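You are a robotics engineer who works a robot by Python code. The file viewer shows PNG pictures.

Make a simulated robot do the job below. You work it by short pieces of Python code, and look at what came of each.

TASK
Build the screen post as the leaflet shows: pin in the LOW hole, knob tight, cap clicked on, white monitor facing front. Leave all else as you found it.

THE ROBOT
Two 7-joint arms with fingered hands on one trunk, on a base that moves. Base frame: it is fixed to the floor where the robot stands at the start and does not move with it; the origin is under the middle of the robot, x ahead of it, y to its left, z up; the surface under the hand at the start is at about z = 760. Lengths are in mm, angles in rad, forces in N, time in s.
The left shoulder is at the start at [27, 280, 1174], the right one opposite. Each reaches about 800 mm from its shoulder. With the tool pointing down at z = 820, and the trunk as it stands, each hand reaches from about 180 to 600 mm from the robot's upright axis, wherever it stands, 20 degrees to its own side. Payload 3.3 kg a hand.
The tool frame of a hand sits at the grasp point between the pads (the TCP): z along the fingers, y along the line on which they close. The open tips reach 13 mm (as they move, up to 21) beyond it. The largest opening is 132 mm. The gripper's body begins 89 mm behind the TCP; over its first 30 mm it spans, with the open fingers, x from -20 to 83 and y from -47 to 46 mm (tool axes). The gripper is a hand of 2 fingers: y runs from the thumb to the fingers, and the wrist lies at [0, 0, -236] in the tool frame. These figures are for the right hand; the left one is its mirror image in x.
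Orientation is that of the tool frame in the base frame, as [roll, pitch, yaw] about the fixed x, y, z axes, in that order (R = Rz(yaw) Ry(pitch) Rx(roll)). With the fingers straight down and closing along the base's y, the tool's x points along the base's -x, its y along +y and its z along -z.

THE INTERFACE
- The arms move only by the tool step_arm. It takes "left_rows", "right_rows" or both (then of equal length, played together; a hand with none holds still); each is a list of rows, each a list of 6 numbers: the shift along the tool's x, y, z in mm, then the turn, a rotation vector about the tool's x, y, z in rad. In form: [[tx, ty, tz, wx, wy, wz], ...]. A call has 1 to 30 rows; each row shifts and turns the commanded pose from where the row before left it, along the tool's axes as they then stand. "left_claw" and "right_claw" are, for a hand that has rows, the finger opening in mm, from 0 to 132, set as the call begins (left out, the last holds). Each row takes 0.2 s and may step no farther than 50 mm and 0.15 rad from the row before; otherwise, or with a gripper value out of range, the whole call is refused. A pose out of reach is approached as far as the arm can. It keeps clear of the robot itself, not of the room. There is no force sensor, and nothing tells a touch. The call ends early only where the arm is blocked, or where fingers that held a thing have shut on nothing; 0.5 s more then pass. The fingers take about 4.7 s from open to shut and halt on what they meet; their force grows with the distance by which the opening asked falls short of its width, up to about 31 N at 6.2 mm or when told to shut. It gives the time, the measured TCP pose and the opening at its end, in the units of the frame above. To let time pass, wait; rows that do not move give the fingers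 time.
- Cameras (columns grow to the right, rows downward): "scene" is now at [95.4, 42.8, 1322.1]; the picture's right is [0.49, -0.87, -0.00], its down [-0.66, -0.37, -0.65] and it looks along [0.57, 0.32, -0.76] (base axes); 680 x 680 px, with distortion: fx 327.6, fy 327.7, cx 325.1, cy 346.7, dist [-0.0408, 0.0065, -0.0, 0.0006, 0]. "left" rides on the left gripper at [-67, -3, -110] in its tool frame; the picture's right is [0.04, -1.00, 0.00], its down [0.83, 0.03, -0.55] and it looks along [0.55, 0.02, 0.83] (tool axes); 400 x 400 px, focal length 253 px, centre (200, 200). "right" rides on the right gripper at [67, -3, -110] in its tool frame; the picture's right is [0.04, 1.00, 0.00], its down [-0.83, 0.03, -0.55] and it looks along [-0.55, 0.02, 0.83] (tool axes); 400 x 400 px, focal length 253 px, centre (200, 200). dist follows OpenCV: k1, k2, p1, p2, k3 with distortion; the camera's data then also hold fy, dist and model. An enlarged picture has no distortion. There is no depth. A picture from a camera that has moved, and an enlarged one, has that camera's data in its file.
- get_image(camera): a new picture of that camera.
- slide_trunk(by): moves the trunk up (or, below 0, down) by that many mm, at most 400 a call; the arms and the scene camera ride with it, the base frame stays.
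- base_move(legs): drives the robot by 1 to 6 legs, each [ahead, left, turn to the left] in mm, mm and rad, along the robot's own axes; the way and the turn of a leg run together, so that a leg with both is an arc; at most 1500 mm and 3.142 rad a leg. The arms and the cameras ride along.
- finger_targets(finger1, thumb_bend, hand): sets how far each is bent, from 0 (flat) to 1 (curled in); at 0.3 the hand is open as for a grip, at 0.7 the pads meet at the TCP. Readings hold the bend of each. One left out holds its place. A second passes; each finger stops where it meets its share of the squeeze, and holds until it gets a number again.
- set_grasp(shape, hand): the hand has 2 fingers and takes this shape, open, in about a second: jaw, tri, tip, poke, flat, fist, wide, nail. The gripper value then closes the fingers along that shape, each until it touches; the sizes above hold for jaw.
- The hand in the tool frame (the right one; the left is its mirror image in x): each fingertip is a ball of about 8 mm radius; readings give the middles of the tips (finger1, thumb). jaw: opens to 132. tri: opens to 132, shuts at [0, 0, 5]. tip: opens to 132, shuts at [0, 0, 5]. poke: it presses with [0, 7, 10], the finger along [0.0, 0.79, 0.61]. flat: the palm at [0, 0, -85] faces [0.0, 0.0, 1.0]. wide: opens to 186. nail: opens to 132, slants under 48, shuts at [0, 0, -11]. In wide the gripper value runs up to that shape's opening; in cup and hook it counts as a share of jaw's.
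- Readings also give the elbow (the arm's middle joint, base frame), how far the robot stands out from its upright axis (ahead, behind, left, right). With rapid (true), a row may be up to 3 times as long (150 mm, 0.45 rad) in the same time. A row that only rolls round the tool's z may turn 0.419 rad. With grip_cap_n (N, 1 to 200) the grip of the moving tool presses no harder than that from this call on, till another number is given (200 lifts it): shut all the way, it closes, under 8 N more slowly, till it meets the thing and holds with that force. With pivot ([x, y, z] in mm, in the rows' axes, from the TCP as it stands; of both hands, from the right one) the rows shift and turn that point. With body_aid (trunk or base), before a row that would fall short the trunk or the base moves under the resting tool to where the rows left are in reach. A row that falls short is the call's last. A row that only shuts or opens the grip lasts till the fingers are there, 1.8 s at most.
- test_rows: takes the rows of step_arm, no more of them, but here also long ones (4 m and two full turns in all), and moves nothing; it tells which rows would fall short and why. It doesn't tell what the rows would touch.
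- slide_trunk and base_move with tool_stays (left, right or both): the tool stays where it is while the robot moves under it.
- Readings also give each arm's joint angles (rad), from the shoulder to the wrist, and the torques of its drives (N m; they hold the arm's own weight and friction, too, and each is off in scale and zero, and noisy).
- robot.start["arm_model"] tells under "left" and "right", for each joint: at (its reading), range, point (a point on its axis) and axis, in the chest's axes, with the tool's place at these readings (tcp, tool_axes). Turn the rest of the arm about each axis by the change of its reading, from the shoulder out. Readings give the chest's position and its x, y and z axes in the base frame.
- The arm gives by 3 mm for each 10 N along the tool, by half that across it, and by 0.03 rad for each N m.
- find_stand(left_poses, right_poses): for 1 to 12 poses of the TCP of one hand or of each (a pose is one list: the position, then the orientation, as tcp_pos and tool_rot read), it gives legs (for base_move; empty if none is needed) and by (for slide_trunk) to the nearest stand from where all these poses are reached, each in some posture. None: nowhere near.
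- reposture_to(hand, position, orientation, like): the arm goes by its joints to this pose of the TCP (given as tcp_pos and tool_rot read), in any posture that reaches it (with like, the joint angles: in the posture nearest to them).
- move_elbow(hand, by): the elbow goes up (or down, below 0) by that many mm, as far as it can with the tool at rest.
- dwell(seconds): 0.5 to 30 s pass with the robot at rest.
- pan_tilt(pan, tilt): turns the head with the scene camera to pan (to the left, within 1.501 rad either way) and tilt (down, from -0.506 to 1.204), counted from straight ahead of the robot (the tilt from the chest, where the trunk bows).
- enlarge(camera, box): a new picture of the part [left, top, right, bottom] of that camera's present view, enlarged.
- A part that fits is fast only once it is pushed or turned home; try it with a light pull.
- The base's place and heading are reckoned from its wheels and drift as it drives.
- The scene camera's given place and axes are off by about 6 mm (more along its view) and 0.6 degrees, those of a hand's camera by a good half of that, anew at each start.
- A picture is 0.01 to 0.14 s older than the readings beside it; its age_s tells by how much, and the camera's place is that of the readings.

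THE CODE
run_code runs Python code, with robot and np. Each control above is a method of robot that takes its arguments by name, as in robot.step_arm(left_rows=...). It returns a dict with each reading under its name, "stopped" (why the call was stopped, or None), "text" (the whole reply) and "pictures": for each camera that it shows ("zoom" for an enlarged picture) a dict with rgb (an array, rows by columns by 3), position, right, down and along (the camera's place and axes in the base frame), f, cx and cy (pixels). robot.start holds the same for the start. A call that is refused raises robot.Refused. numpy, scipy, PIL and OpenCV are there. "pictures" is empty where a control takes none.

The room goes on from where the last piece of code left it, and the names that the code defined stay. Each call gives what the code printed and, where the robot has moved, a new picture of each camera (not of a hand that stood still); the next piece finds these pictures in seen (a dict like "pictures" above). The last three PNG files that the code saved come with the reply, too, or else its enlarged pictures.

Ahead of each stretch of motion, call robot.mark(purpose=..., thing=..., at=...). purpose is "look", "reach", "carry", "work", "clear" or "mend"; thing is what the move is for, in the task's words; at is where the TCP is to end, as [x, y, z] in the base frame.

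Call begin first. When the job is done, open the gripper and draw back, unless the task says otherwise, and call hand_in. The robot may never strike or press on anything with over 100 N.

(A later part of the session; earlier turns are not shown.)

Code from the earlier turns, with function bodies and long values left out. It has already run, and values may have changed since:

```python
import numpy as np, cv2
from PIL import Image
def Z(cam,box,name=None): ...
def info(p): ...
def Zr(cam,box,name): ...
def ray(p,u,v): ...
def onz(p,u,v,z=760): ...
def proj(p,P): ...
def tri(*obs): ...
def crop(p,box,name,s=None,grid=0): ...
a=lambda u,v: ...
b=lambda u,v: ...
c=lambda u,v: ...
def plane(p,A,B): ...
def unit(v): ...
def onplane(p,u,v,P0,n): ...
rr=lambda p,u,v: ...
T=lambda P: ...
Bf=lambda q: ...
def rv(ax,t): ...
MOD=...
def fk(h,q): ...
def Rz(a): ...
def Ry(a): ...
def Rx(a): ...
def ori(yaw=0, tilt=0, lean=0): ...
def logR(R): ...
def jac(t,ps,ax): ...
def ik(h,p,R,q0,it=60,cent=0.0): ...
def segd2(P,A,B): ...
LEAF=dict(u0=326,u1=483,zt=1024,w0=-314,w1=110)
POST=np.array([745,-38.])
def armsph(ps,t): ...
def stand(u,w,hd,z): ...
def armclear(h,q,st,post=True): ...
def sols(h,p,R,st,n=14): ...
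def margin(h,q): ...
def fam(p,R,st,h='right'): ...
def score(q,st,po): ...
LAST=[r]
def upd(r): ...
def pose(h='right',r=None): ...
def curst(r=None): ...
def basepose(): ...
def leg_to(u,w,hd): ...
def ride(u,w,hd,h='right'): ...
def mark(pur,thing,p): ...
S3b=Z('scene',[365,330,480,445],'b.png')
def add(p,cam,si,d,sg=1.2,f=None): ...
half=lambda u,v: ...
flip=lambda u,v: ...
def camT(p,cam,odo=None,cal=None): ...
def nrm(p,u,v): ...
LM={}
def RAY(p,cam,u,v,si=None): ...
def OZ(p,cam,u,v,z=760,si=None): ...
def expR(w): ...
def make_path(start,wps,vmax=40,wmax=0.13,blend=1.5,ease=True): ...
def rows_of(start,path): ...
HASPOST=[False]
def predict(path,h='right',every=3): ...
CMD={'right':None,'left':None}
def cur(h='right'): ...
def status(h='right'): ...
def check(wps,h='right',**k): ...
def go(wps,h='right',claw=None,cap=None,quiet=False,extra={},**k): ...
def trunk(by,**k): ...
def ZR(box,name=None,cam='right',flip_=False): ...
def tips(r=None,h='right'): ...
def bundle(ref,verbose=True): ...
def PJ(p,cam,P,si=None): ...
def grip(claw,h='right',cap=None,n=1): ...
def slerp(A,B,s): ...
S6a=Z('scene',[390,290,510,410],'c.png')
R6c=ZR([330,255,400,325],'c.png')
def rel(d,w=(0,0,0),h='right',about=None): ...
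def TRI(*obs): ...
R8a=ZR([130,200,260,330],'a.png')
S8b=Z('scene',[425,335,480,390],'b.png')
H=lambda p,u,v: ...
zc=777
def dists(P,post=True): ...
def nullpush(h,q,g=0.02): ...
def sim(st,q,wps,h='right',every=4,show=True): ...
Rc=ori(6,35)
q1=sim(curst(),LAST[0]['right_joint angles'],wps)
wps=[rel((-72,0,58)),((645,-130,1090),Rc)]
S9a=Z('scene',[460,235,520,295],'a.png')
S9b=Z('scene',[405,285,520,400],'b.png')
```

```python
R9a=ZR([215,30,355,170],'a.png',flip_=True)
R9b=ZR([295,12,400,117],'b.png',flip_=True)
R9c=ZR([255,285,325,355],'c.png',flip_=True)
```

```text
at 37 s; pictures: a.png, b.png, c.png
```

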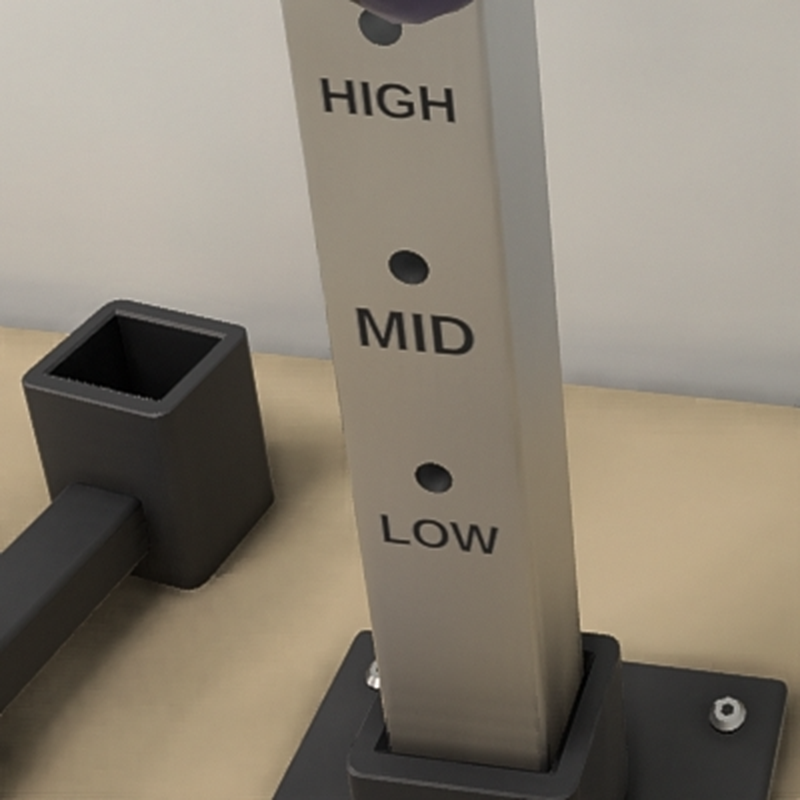

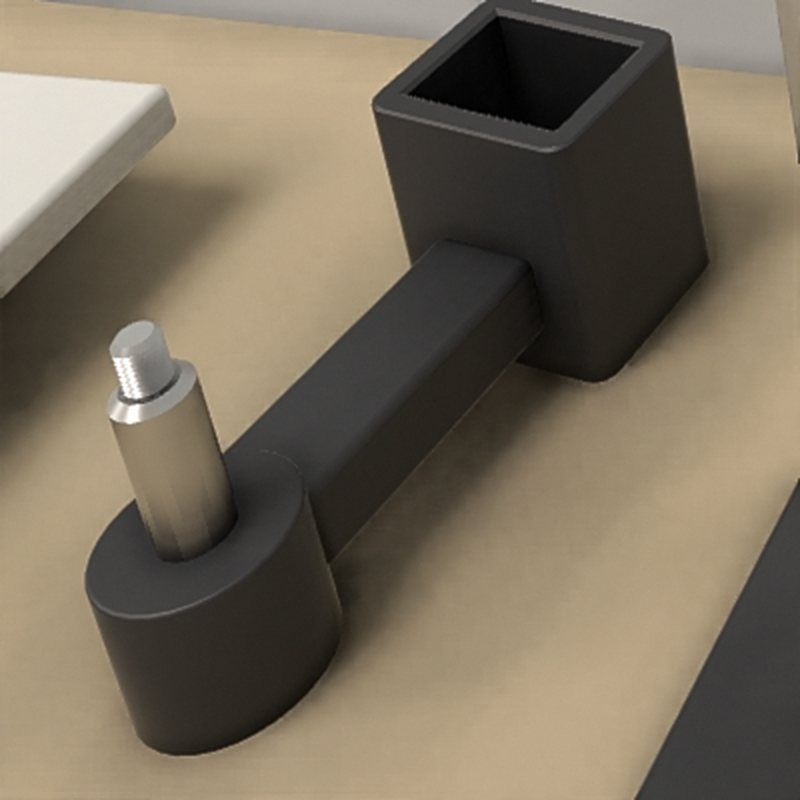

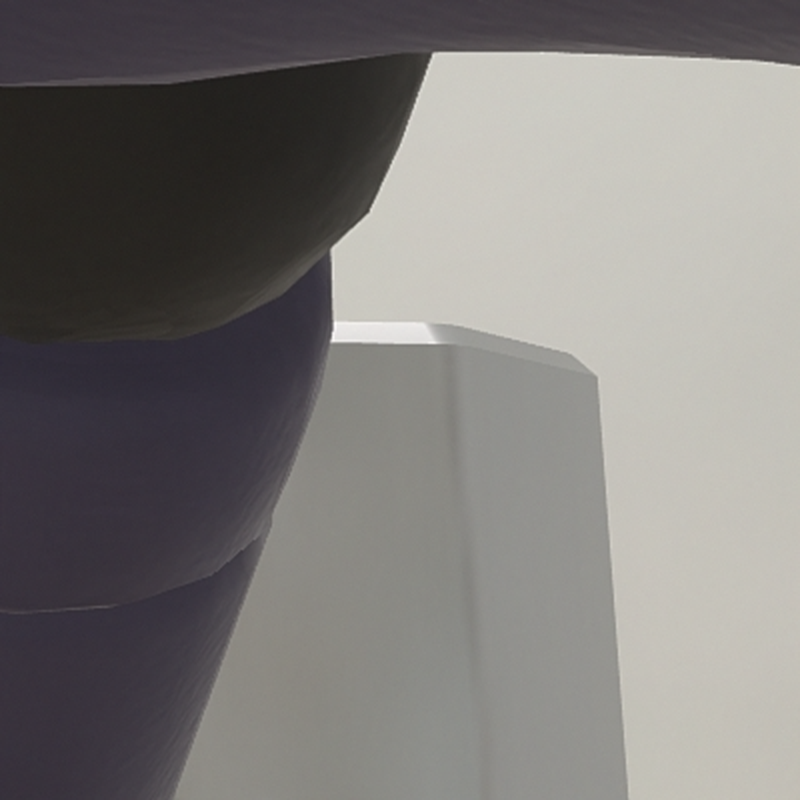

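```python
add(R9a,'right',1,dict(LOW9=(434,478),MID9=(409,267),HIGH9=(380,26),bBR=(728,709),kFL=(372,751),kFR=(558,773),jFL=(39,375),jFR=(160,402),jBR=(228,335),jBL=(118,309)),1,flip)
add(R9b,'right',1,dict(stud=(133,334),mFR=(165,86)),1.5,flip)
add(R9c,'right',1,dict(topFR=(455,345)),3,flip)
add(S9a,'scene',1,dict(topFR=(496,401)),2)
add(S9b,'scene',1,dict(LOW9=(306,399),MID9=(343.5,318),HIGH9=(385.5,227),bBL=(114,481),bFL=(135.5,606),bFR=(338,616),wash=(643,612)),1)
add(S3b,'scene',1,dict(jFL=(124,142),jFR=(205,153),jBR=(209,112),jBL=(130,102)),1.5)
bundle(1,['bFL','bFR','bBL','bBR','kFL','kFR','LOW8','LOW9','MID9','HIGH9','topFR','stud','jFL','jFR','jBL','jBR','mFR','mNR','mNL','mFL','wash','cBL','cBR'])
print([OZ(S9a,'scene',*uv,LM['topFR'][2]) for uv in [(286,395),(497,402),(244,315)]])
mark('reach','blue clip',ride(113,100,34.5))
r=upd(robot.base_move(legs=[leg_to(113,100,34.5)]));CMD['right']=None
print(basepose());status()
```

```text
rms 0.5277028885107569 {'scene': array([-1.3,  0.4, 10.3,  7.7, -7.6, -7.4]), 'right': array([-1.5,  4.1, -7.4, -3.4,  0.3,  2.2]), 'left': array([-0.,  0.,  0., -0., -0., -0.])} {0: array([2.336, 2.914, 0.011])}
bFL [716.4  24.1 771.9]; bFR [718.7 -76.1 771.6]; bBL [796.6  25.7 772. ]; bBR [798.8 -74.7 771.7]; kFL [741.   -3.7 819. ]; kFR [742.  -48.5 819.3]; LOW8 [744.8 -24.9 905.3]; LOW9 [744.2 -26.  903.6]; MID9 [744.4 -25.8 958.6]; HIGH9 [ 744.4  -25.7 1013.7]; topFR [ 744.9  -45.3 1167.8]; stud [750.8 134.9 847.2]; jFL [832.8 146.3 828.1]; jFR [827.6 103.3 828.8]; jBL [864.  141.4 827.5]; jBR [857.2  99.1 829. ]; mFR [853.3 228.6 801.3]; mNR [595.2 215.5 798.5]; mNL [572.1 633.2 801.6]; mFL [835.3 648.9 798.7]; wash [ 738.7 -234.   764.2]; cBL [ 781.3 -322.7  776.2]; cBR [ 784.5 -354.1  775.9]; 
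[array([ 743.7,   -6.4, 1167.8]), array([ 744.6,  -45.4, 1167.8]), array([ 769.9,   -4.7, 1167.8])]
(array([114.608,  99.818,   0.   ]), np.float64(0.6035329251994329))
t 39.2 tcp [ 696.5 -306.  1091.4] z [ 0.571  0.046 -0.82 ] y [-0.084  0.996 -0.003] grip 72.2 tips [[0.9, 43.7, 5.3], [-0.2, -45.1, 4.9]]
 q [ 1.4   2.02 -1.87  1.92 -0.53 -0.29  0.28] {'leaf': 179, 'wall': 74, 'table': 410, 'post': 264} elbow [ 357.5 -399.5 1437.3] chest [ 114.6  101.2 1423.9] 
 tq [-0.09, 1.84, 6.29, 0.79, 0.59, -0.26, 0.13]
at 39 s; pictures: scene, right, left
```

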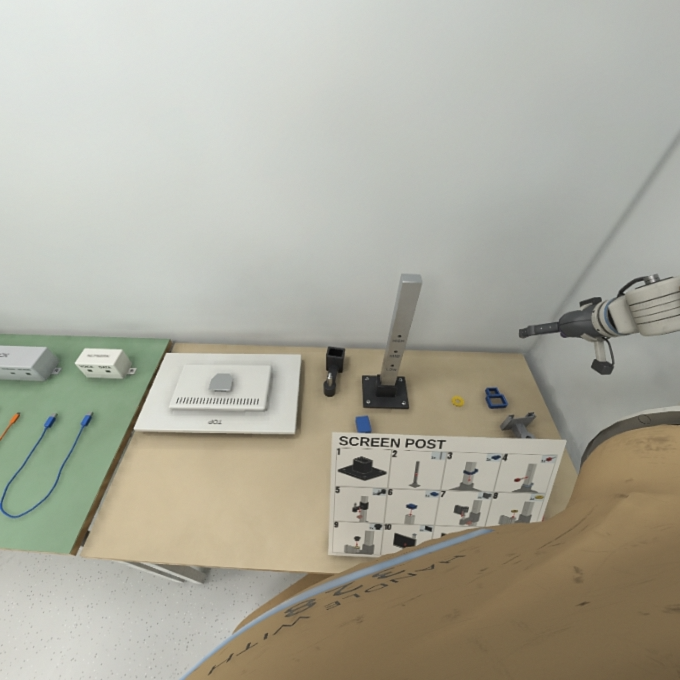

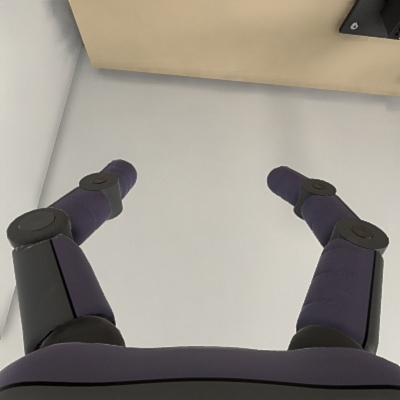

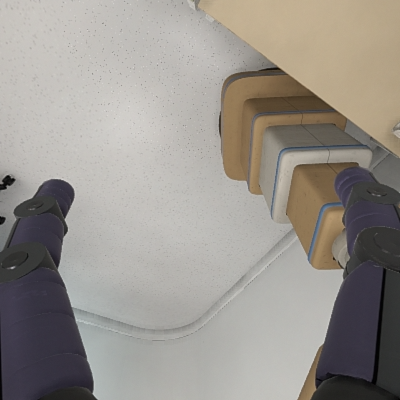

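```python
S10=seen['scene'];R10=seen['right'];L10=seen['left']
S10a=Z('scene',[310,325,425,440],'a.png')
S10b=Z('scene',[445,350,575,480],'b.png')
S10c=Z('scene',[380,250,440,310],'c.png')
L10a=Z('left',[320,105,400,185])
```

```text
at 39 s; pictures: a.png, b.png, c.png
```

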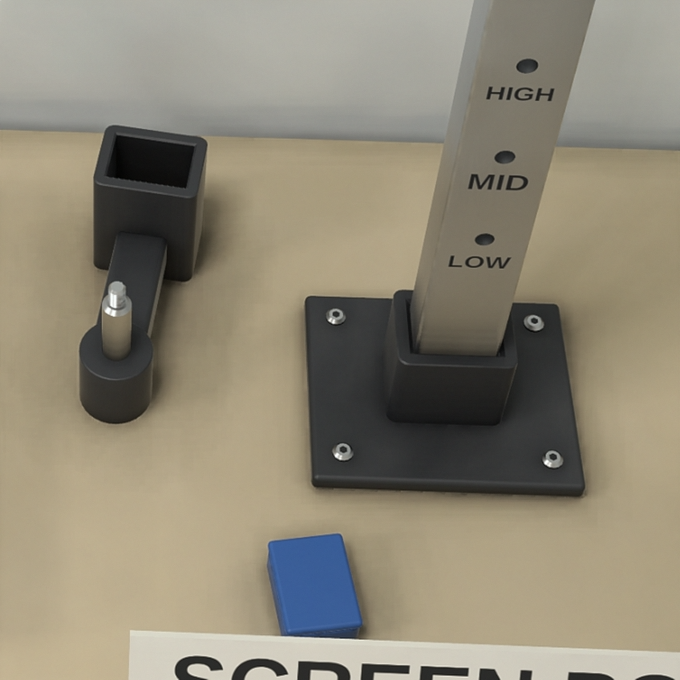

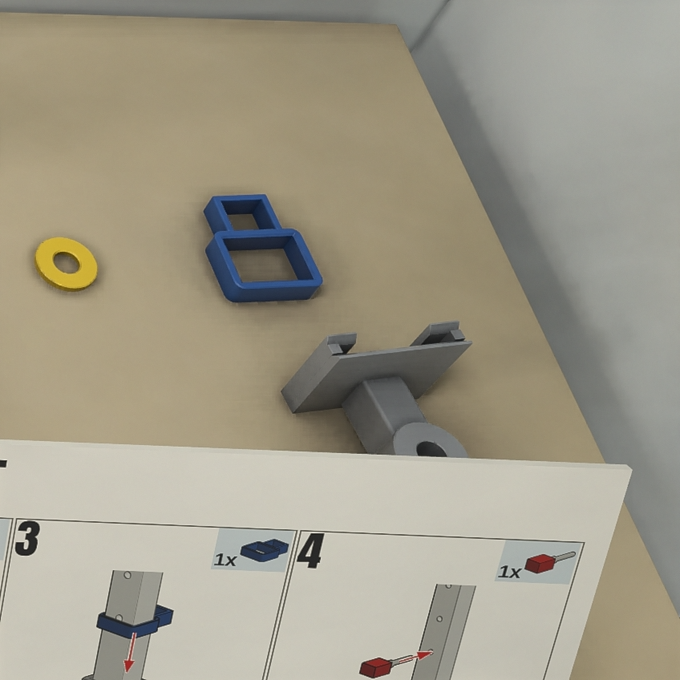

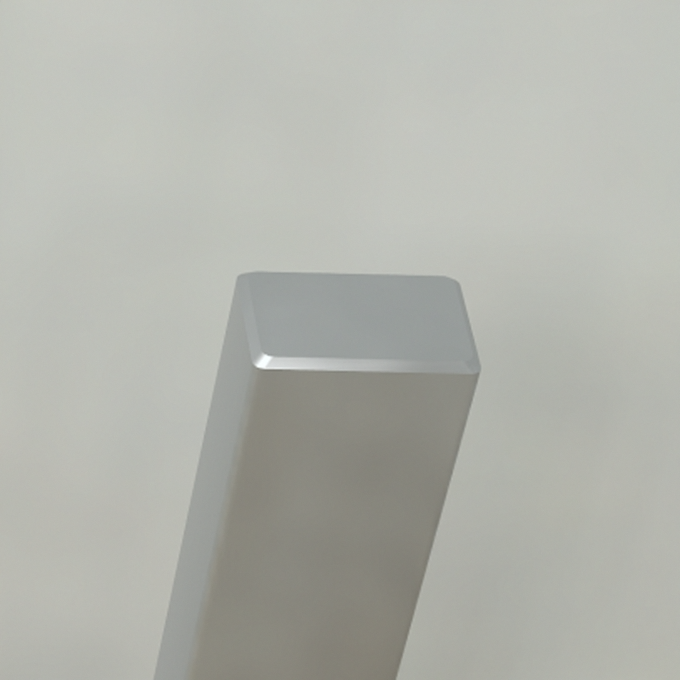

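```python
add(S10a,'scene',2,dict(bBL=(336,315),bBR=(534,321.5),bFL=(343,450),bFR=(553,458),LOW9=(484.5,239),MID9=(505,157),HIGH9=(527,65.5),stud=(117,287),capBL=(268,541),capBR=(342,533),lTL=(130,631),jFL=(105,177),jFR=(191,188),jBR=(198,141),jBL=(114,131)),1)
add(S10b,'scene',2,dict(wash=(67,262),cBL=(214,195),cBR=(266,194),hL=(341,356),hR=(473,341),lTR=(632,465)),1.2)
add(S10c,'scene',2,dict(topFR=(480,373)),2)
bundle(2,['bFL','bFR','bBL','bBR','kFL','kFR','LOW9','MID9','HIGH9','topFR','stud','jFL','jFR','jBL','jBR','wash','cBL','cBR','lTL','lTR','lBL','hL','hR'])
print([OZ(S10c,'scene',*uv,LM['topFR'][2]) for uv in [(251,368),(481,374),(235,276)]])
zc=776
cc=np.array([OZ(*H(R6c,*uv),zc,1) for uv in [(383,339),(652,322),(732,540),(453,563)]]);print(cc,cc.mean(0))
cc2=np.array([OZ(S10b,'scene',*uv,zc) for uv in [(219,234),(295,233),(316,282),(238,283)]]);print(cc2,cc2.mean(0))
print('table corner',OZ(S10b,'scene',398,25,761),OZ(S10b,'scene',679,622,761))
o,d=RAY(R10,'right',40,205);o2,d2=RAY(S10,'scene',679,135);print('room corner',o[:2]+d[:2]*np.linalg.solve(np.c_[d[:2],-d2[:2]],(o2-o)[:2])[0])
Image.fromarray(L10a['rgb']).resize((800,800),Image.LANCZOS).save('a.png')
```

```text
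rms 0.5168820325558152 {'scene': array([-1. ,  0.3, 10.4,  7.7, -7.8, -7.3]), 'right': array([-1.5,  4.1, -7.4, -3.5,  0.2,  2.2]), 'left': array([ 0., -0.,  0., -0., -0.,  0.])} {0: array([3.406, 2.616, 0.012]), 1: array([ 1.157, -0.266,  0.001])}
bFL [717.5  24.7 771.9]; bFR [719.9 -75.6 771.4]; bBL [797.7  26.4 771.8]; bBR [800.  -74.  771.6]; kFL [742.1  -3.1 819. ]; kFR [743.1 -47.9 819.3]; LOW9 [745.5 -25.1 903.4]; MID9 [745.6 -25.1 958.5]; HIGH9 [ 745.6  -25.  1013.7]; topFR [ 745.9  -44.7 1167.8]; stud [751.8 135.6 847.1]; jFL [833.4 146.6 828.5]; jFR [828.2 103.6 829.4]; jBL [865.7 142.9 827. ]; jBR [858.8 100.2 828.9]; wash [ 740.5 -233.8  763.4]; cBL [ 783.  -322.3  776. ]; cBR [ 786.1 -353.5  775.8]; lTL [ 489.1  118.9 1022.9]; lTR [ 497.5 -303.  1022.6]; lBL [336.9 116.4 763.3]; hL [ 652.8 -333.9  824.1]; hR [ 668.2 -406.8  819.8]; 
[array([ 744.5,   -4.5, 1167.8]), array([ 745.3,  -44.6, 1167.8]), array([ 771.5,   -4.1, 1167.8])]
[[ 755.6 -319.3  776. ]
 [ 759.8 -362.2  776. ]
 [ 728.7 -365.1  776. ]
 [ 723.9 -321.8  776. ]] [ 742.  -342.1  776. ]
[[ 756.2 -318.8  776. ]
 [ 759.7 -362.2  776. ]
 [ 727.5 -364.3  776. ]
 [ 724.1 -320.8  776. ]] [ 741.875 -341.525  776.   ]
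table corner [ 936.2 -484.9  761. ] [ 552.3 -491.5  761. ]
room corner [ 956.757 -519.833]
at 39 s; pictures: a.png
```

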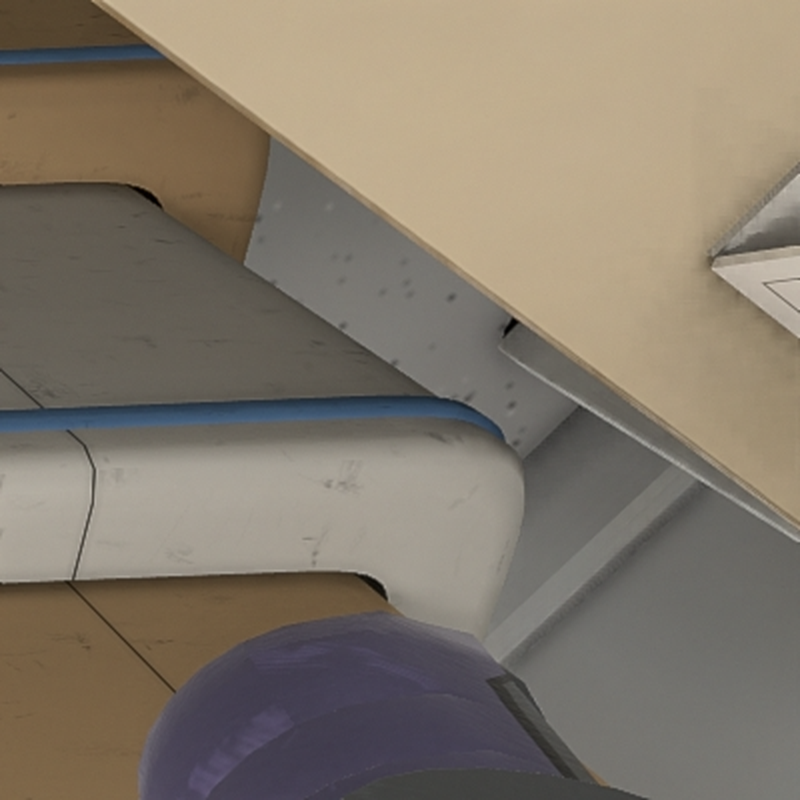

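```python
p=Z('scene',[510,260,660,410],'a.png')
tp,tR=pose();im=p['rgb'].copy()
for z in range(-160,21,20):
    for x in range(-60,101,20):
        uv=PJ(p,'scene',tp+tR@[x,0,z]);cv2.circle(im,tuple(int(round(k)) for k in uv),3 if x==0 or z==0 else 2,(255,0,0) if x==0 else (0,160,0),-1)
Image.fromarray(im).resize((1020,1020),Image.LANCZOS).save('a.png')
```

```text
at 39 s; pictures: a.png
```

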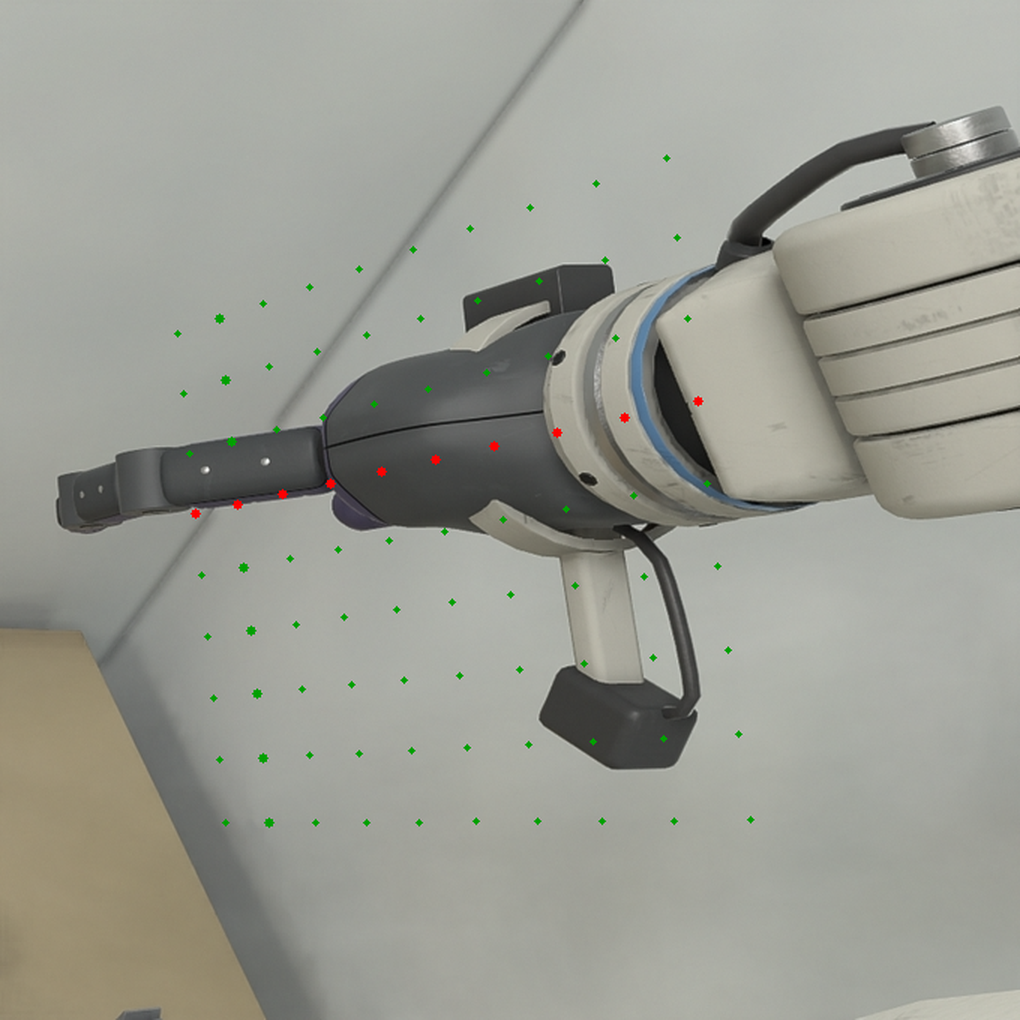

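```python
_d=dists
def dists(P,post=True):
    o=_d(P,post);o['wall']=np.minimum(P[:,1]+518,955-P[:,0]);return o
def armsph(ps,t):
    S=[]
    for A,B,ra,rb in [(ps[1],ps[3],65,58),(ps[3],ps[4],58,45),(ps[4],ps[5],47,47),(ps[5],ps[5]+(t-ps[5])*0.40,47,38)]:
        for s in np.linspace(0,1,6):S.append(np.r_[A+(B-A)*s,ra+(rb-ra)*s])
    return np.array(S)
POST[:]=[758.3,-24.8]
Rc=ori(5.3,30)
q2=sim(stand(114,100,34.5,1300),LAST[0]['right_joint angles'],[((733,-343,840),Rc),((730.5,-343,775),Rc)])
mark('reach','blue clip',(731,-343,775))
trunk(-124);status()
check([((733,-343,835),Rc),((730.5,-343,775),Rc)])
```

```text
4 True [ 733. -342.  842.] [ 1.35  1.56 -2.45  1.34 -0.01 -0.02  0.45] {'leaf': 77, 'wall': 112, 'table': 164, 'post': 278} [ 469. -348. 1274.]
  6 True [ 730. -343.  775.] [ 0.92  1.26 -2.48  1.03  0.34 -0.02  0.8 ] {'leaf': 47, 'wall': 112, 'table': 97, 'post': 279} [ 504. -301. 1218.]
  worst {'leaf': 47, 'wall': 65, 'table': 97, 'post': 262} fails 0 margin 0.05 end [ 0.92  1.26 -2.48  1.03  0.34 -0.02  0.8 ]
t 41.2 tcp [ 696.1 -305.5  967.9] z [ 0.571  0.048 -0.82 ] y [-0.085  0.996 -0.001] grip 72.2 tips [[0.9, 43.7, 5.3], [-0.2, -45.1, 4.9]]
 q [ 0.72  1.98 -1.55  1.94 -0.18 -0.25  0.44] {'leaf': 91, 'wall': 77, 'table': 284, 'post': 261} elbow [ 399.2 -377.1 1367.5] chest [ 117.7  103.1 1300.1] 
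 tq [1.39, 9.05, 4.68, -0.44, 0.73, -0.25, 0.05]
9 rows
3 True [ 709. -318.  923.] [ 0.7   1.85 -1.62  1.77 -0.12 -0.2   0.42] {'leaf': 80, 'wall': 83, 'table': 241, 'post': 265} [ 427. -377. 1338.]
6 True [ 730. -341.  822.] [ 0.63  1.51 -1.77  1.3   0.04 -0.04  0.47] {'leaf': 65, 'wall': 113, 'table': 144, 'post': 277} [ 474. -345. 1258.]
9 True [ 731. -343.  775.] [ 0.54  1.34 -1.81  1.07  0.15  0.01  0.55] {'leaf': 44, 'wall': 114, 'table': 97, 'post': 279} [ 483. -323. 1214.]
every row is in reach
right fingertips at the last pose, as now bent (base frame): [[667.0, -422.0, 771.0], [660.0, -511.0, 771.0]]
at 41 s; pictures: scene, right, left
```

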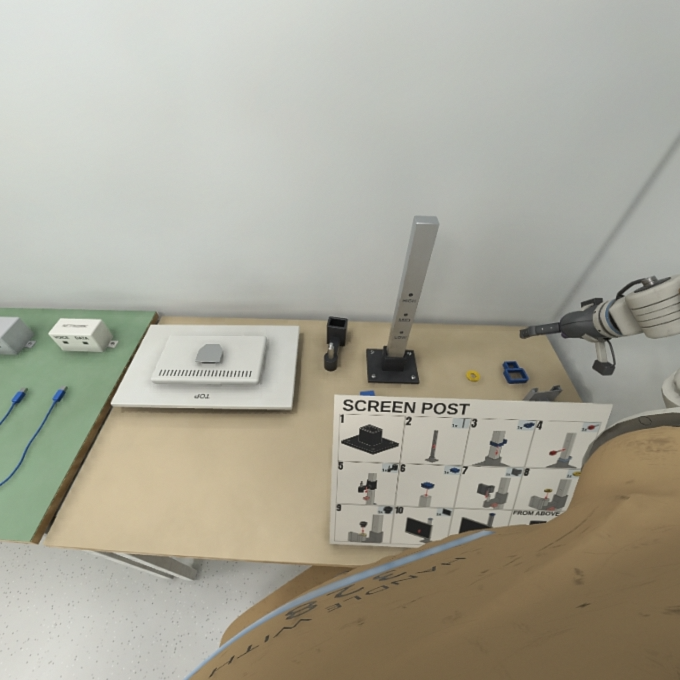

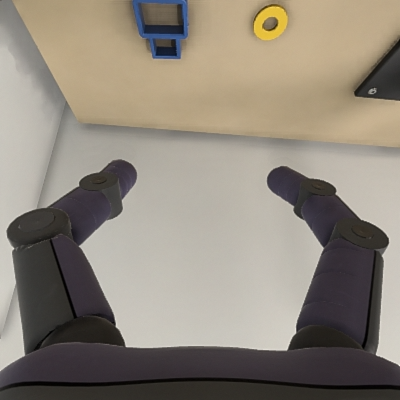

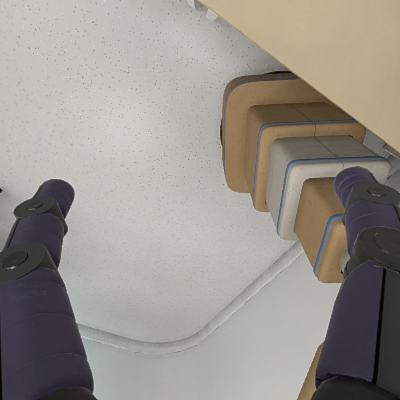

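```python
R11a=ZR([120,0,300,180])
go([((732.5,-343,815),Rc)],vmax=35)
R12a=ZR([100,0,300,200],'a.png',flip_=True)
Image.fromarray(R11a['rgb'][::-1,::-1]).resize((800,800),Image.LANCZOS).save('b.png')
```

```text
t 43.3 tcp [ 732.4 -341.9  816. ] z [ 0.5    0.05  -0.864] y [-0.095  0.995  0.002] grip 72.2 tips [[0.9, 43.7, 5.3], [-0.2, -45.1, 4.9]]
 err [-0.1  1.1  1. ] [ 3. -3.  3.]
 q [ 0.58  1.48 -1.74  1.25  0.06 -0.01  0.48] {'leaf': 66, 'wall': 110, 'table': 139, 'post': 280} elbow [ 473.2 -340.1 1251.3] chest [ 116.9  103.5 1300.7] 
 tq [2.85, 11.19, 3.03, -1.28, 0.64, -0.17, 0.11]
at 43 s; pictures: scene, right, a.png, b.png
```

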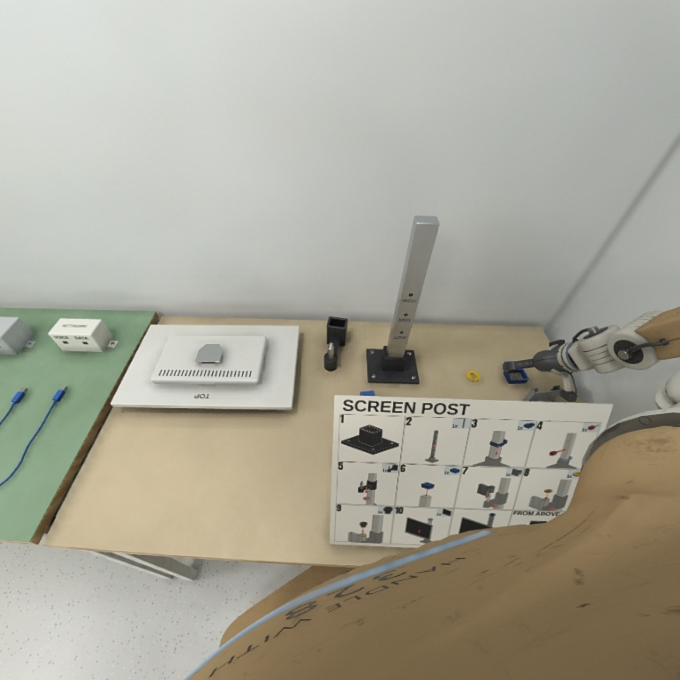

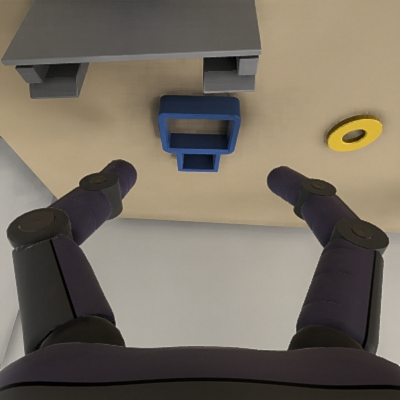

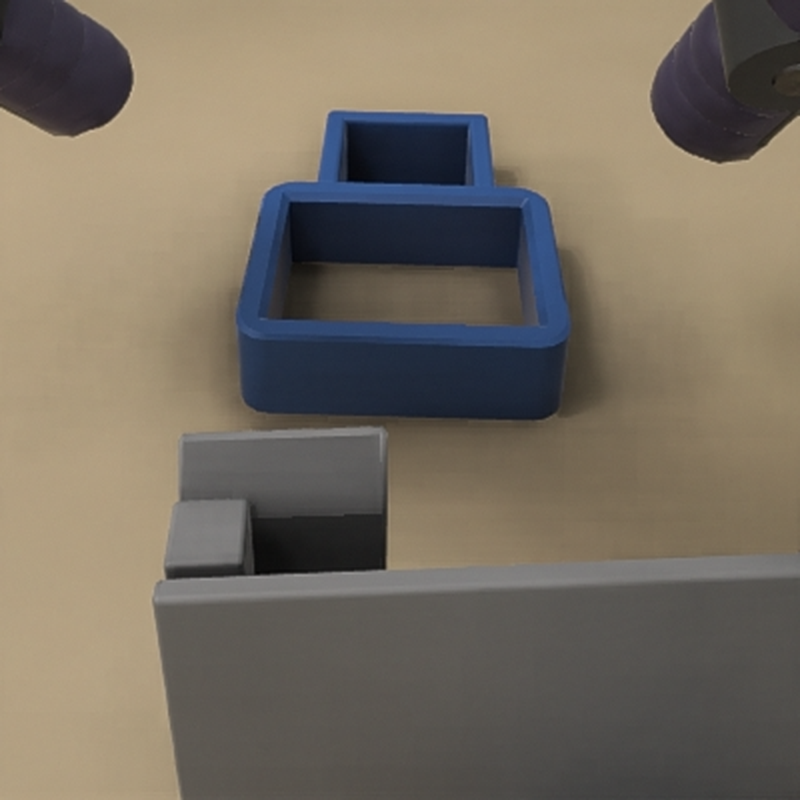

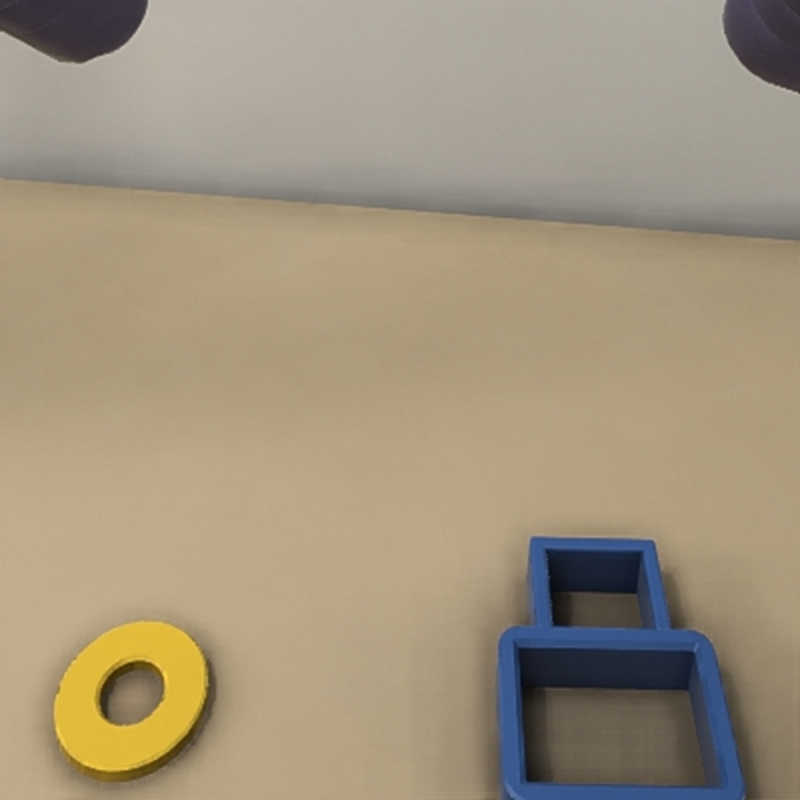

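```python
R12b=ZR([0,20,130,150],'a.png',flip_=True)
R12c=ZR([300,85,400,185],'b.png',flip_=True)
F=lambda p,u,v:(p,'right',*flip(u,v))
add(R12a,'right',2,dict(cBL=(329,110),cBR=(487,114),iBL=(282,193),iBR=(533,198),iFR=(549,335),iFL=(257,328),hL=(154,594),i0BL=(291,263),i0BR=(517,268)),1.5,flip)
add(R11a,'right',2,dict(cBL=(530,537),cBR=(656,540),iBL=(512,640),iBR=(702,644),i0BL=(522,687),i0BR=(689,690),wash=(132,693)),1.5,flip)
add(R6c,'right',1,dict(iBL=(383,339),iBR=(652,322),iFR=(732,540),iFL=(453,563),i0BR=(584,343)),3,half)
add(S10b,'scene',2,dict(iBL=(219,234),iBR=(295,233),iFR=(316,282),iFL=(238,283)),2)
bundle(2,['bFL','bFR','bBL','bBR','LOW9','HIGH9','topFR','wash','cBL','cBR','iBL','iBR','iFR','iFL','i0BL','i0BR','hL','hR'])
print([OZ(*F(R12a,*uv),LM['hL'][2]) for uv in [(181,435),(386,429),(172,502),(248,500),(250,565),(165,570)]])
```

```text
rms 0.5133831958529733 {'scene': array([-1.1,  0.5, 10.3,  7.7, -7.6, -7.1]), 'right': array([-1.4,  4.1, -7.3, -3.3,  0.1,  2. ]), 'left': array([ 0., -0., -0.,  0.,  0.,  0.])} {0: array([3.133, 2.961, 0.012]), 1: array([ 1.049, -0.071,  0.001])}
bFL [717.4  24.7 771.6]; bFR [719.9 -75.6 771.1]; bBL [797.6  26.3 771.6]; bBR [799.9 -74.  771.5]; LOW9 [745.3 -25.1 903.5]; HIGH9 [ 745.4  -25.  1013.8]; topFR [ 745.6  -44.7 1167.7]; wash [ 738.8 -233.2  764.5]; cBL [ 782.9 -322.5  775.3]; cBR [ 786.1 -353.9  775.2]; iBL [ 755.5 -319.5  774.9]; iBR [ 760.1 -363.1  775.2]; iFR [ 729.  -366.2  774.3]; iFL [ 724.6 -323.1  773.7]; i0BL [ 753.2 -321.6  761.7]; i0BR [ 758.7 -361.5  760.8]; hL [ 654.9 -336.7  819.5]; hR [ 667.9 -407.   819.4]; 
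[array([ 667.3, -334.4,  819.5]), array([ 670.1, -349.9,  819.5]), array([ 661.6, -335.6,  819.5]), array([ 662.6, -341. ,  819.5]), array([ 657.8, -342.4,  819.5]), array([ 656.6, -336.9,  819.5])]
at 43 s; pictures: a.png, b.png
```

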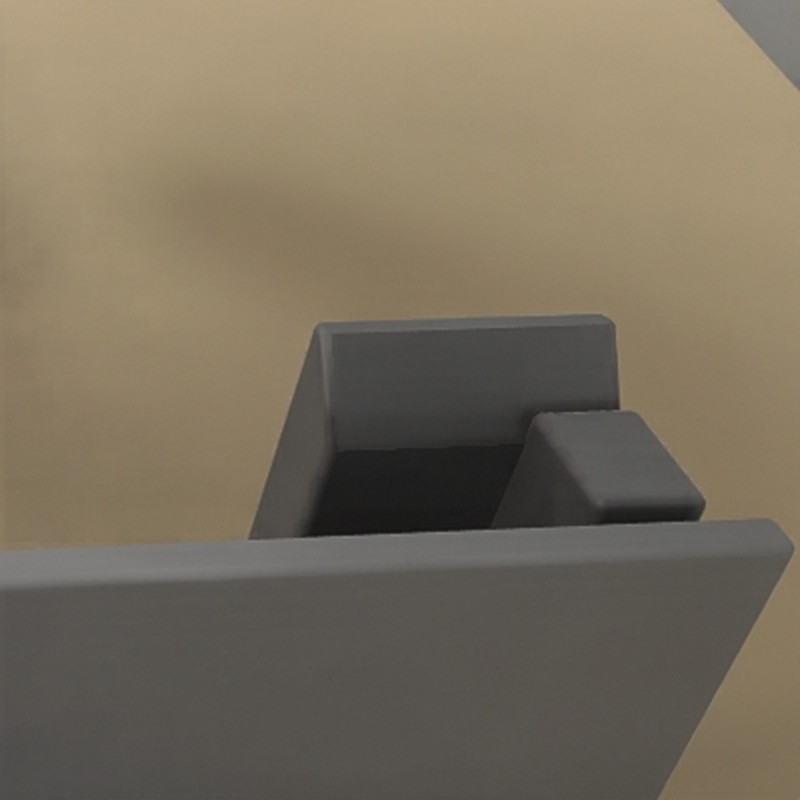

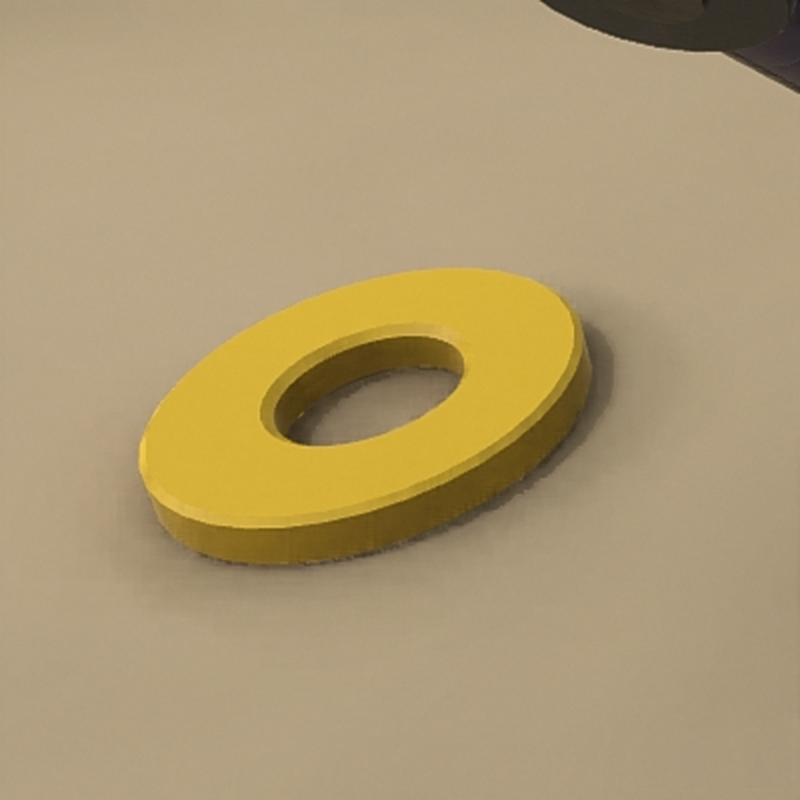

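```python
Rc=ori(5.7,30)
go([((731,-344.4,773.2),Rc)],vmax=16,blend=.7)
grip(0,cap=14)
R13a=ZR([125,125,275,275],'a.png',flip_=True)
```

```text
t 44.5 tcp [ 732.4 -343.1  774.7] z [ 0.5    0.052 -0.864] y [-0.096  0.995  0.004] grip 72.4 tips [[0.9, 43.7, 5.3], [-0.2, -45.1, 4.9]]
 err [1.4 1.3 1.5] [ 4. -3. -3.]
 q [ 0.49  1.33 -1.76  1.04  0.16  0.04  0.54] {'leaf': 43, 'wall': 111, 'table': 96, 'post': 282} elbow [ 481.8 -322.3 1213.1] chest [ 117.   103.6 1300.7] 
 tq [2.99, 10.96, 2.11, -0.89, 0.14, -0.23, 0.07]
t 46.5 tcp [ 732.5 -343.5  774.6] z [ 0.501  0.05  -0.864] y [-0.095  0.995  0.002] grip 45.9 tips [[0.2, 31.7, 4.9], [-0.4, -29.0, 4.2]]
 err [1.5 0.9 1.4] [ 3. -4. -4.]
 q [ 0.49  1.33 -1.76  1.03  0.16  0.04  0.54] {'leaf': 42, 'wall': 111, 'table': 96, 'post': 282} elbow [ 481.8 -322.3 1213.1] chest [ 116.7  103.7 1300.7] 
 tq [2.39, 11.13, 2.1, -0.83, 0.19, 0.05, 0.07]
at 47 s; pictures: scene, right, a.png
```

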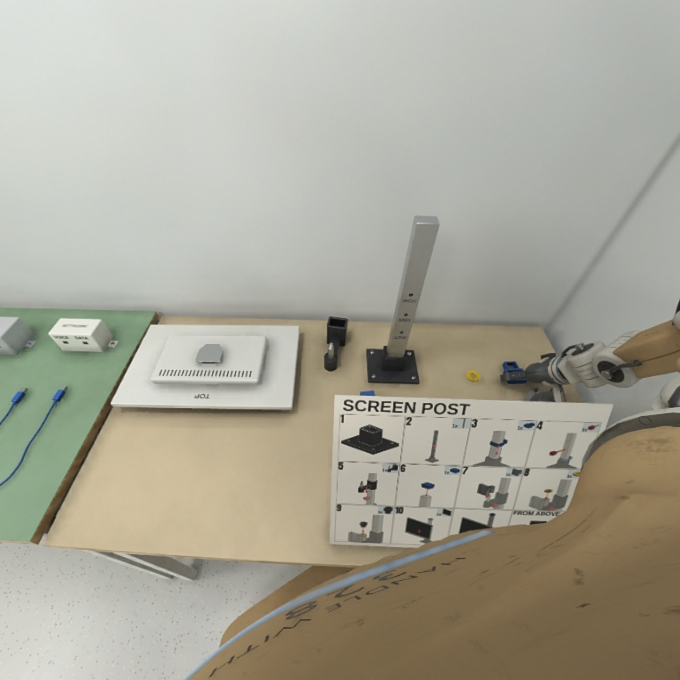

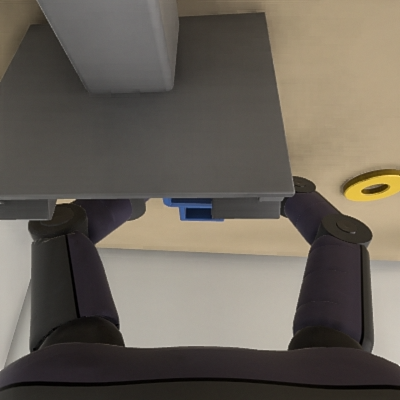

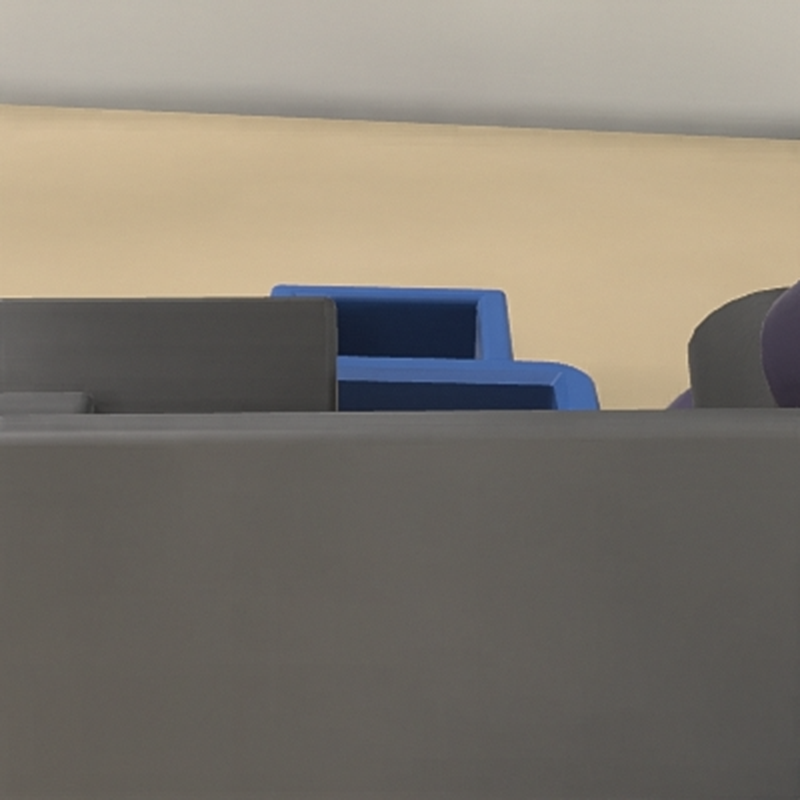

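```python
Rc1=ori(1.2,30)
wps=[((742,-250,1100),ori(3,30)),((748,-110,1215),Rc1),((748.7,-24.7,1205),Rc1)]
sim(stand(114,100,34.5,1440),LAST[0]['right_joint angles'],wps+[((748.7,-24.7,835),Rc1)])
mark('carry','blue clip',(748.7,-24.7,834))
trunk(140);status()
check(wps+[((748.7,-24.7,835),Rc1)])
R14a=ZR([125,125,275,275],'a.png',flip_=True)
```

```text
4 True [ 741. -273. 1054.] [ 0.84  1.7  -1.53  1.69 -0.42 -0.25  0.48] {'leaf': 192, 'wall': 99, 'table': 376, 'post': 208} [ 453. -361. 1447.]
  8 True [ 745. -173. 1163.] [ 1.08  1.58 -1.12  1.94 -1.21 -0.42  0.85] {'leaf': 278, 'wall': 117, 'table': 485, 'post': 151} [ 478. -343. 1441.]
  12 True [ 749.  -39. 1207.] [ 2.07  1.07 -2.1   1.93 -1.32 -0.32  1.39] {'leaf': 316, 'wall': 226, 'table': 529, 'post': 135} [ 552. -233. 1505.]
  16 True [ 749.  -25. 1065.] [ 1.7   0.95 -2.24  1.76 -0.88 -0.54  1.32] {'leaf': 205, 'wall': 239, 'table': 387, 'post': 31} [ 574. -195. 1447.]
  20 True [749. -25. 911.] [ 1.23  0.73 -2.26  1.29 -0.43 -0.51  1.17] {'leaf': 115, 'wall': 239, 'table': 233, 'post': 29} [ 568. -143. 1346.]
  22 True [749. -25. 835.] [ 0.97  0.53 -2.24  0.84 -0.28 -0.35  1.14] {'leaf': 87, 'wall': 239, 'table': 157, 'post': 29} [ 535. -106. 1278.]
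  worst {'leaf': 87, 'wall': 95, 'table': 157, 'post': 29} fails 0 margin 0.03 end [ 0.97  0.53 -2.24  0.84 -0.28 -0.35  1.14]
t 48.8 tcp [ 732.7 -344.5  912.7] z [ 0.501  0.049 -0.864] y [-0.094  0.996  0.002] grip 45.2 tips [[0.2, 31.7, 4.9], [-0.4, -29.0, 4.2]]
 q [ 0.1   1.31 -1.17  1.04  0.    0.05  0.35] {'leaf': 109, 'wall': 112, 'table': 234, 'post': 282} elbow [ 462.5 -331.9 1341.9] chest [ 115.4  102.4 1439.8] 
 tq [2.61, 14.3, 2.95, -0.78, 0.69, -0.27, 0.14]
25 rows
3 True [ 735. -320.  962.] [ 0.13  1.49 -1.14  1.33 -0.09 -0.1   0.41] {'leaf': 135, 'wall': 112, 'table': 284, 'post': 255} [ 468. -347. 1391.]
6 True [ 740. -267. 1064.] [ 0.26  1.73 -0.99  1.73 -0.39 -0.25  0.57] {'leaf': 199, 'wall': 104, 'table': 386, 'post': 202} [ 462. -355. 1466.]
9 True [ 745. -190. 1149.] [ 0.4   1.66 -0.57  1.92 -1.03 -0.38  0.81] {'leaf': 266, 'wall': 109, 'table': 472, 'post': 156} [ 470. -350. 1457.]
12 True [ 748.  -96. 1206.] [ 1.9   1.29 -1.8   1.94 -1.43 -0.38  1.19] {'leaf': 316, 'wall': 173, 'table': 528, 'post': 143} [ 528. -287. 1467.]
15 True [ 749.  -26. 1162.] [ 1.75  1.05 -1.85  1.85 -1.32 -0.46  1.35] {'leaf': 279, 'wall': 236, 'table': 484, 'post': 94} [ 562. -224. 1462.]
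18 True [ 749.  -25. 1047.] [ 1.47  0.99 -1.95  1.69 -0.93 -0.61  1.2 ] {'leaf': 194, 'wall': 239, 'table': 369, 'post': 29} [ 567. -208. 1410.]
21 True [749. -25. 931.] [ 1.18  0.82 -2.04  1.35 -0.53 -0.58  1.05] {'leaf': 126, 'wall': 239, 'table': 253, 'post': 29} [ 562. -170. 1346.]
24 True [749. -25. 841.] [ 0.94  0.58 -2.07  0.86 -0.32 -0.39  1.  ] {'leaf': 88, 'wall': 239, 'table': 163, 'post': 29} [ 532. -121. 1276.]
25 True [749. -25. 835.] [ 0.92  0.56 -2.07  0.81 -0.3  -0.37  1.  ] {'leaf': 86, 'wall': 239, 'table': 157, 'post': 29} [ 528. -116. 1271.]
every row is in reach
right fingertips at the last pose, as now bent (base frame): [[738.0, -124.0, 830.0], [728.0, -184.0, 831.0]]
at 49 s; pictures: scene, right, left, a.png
```

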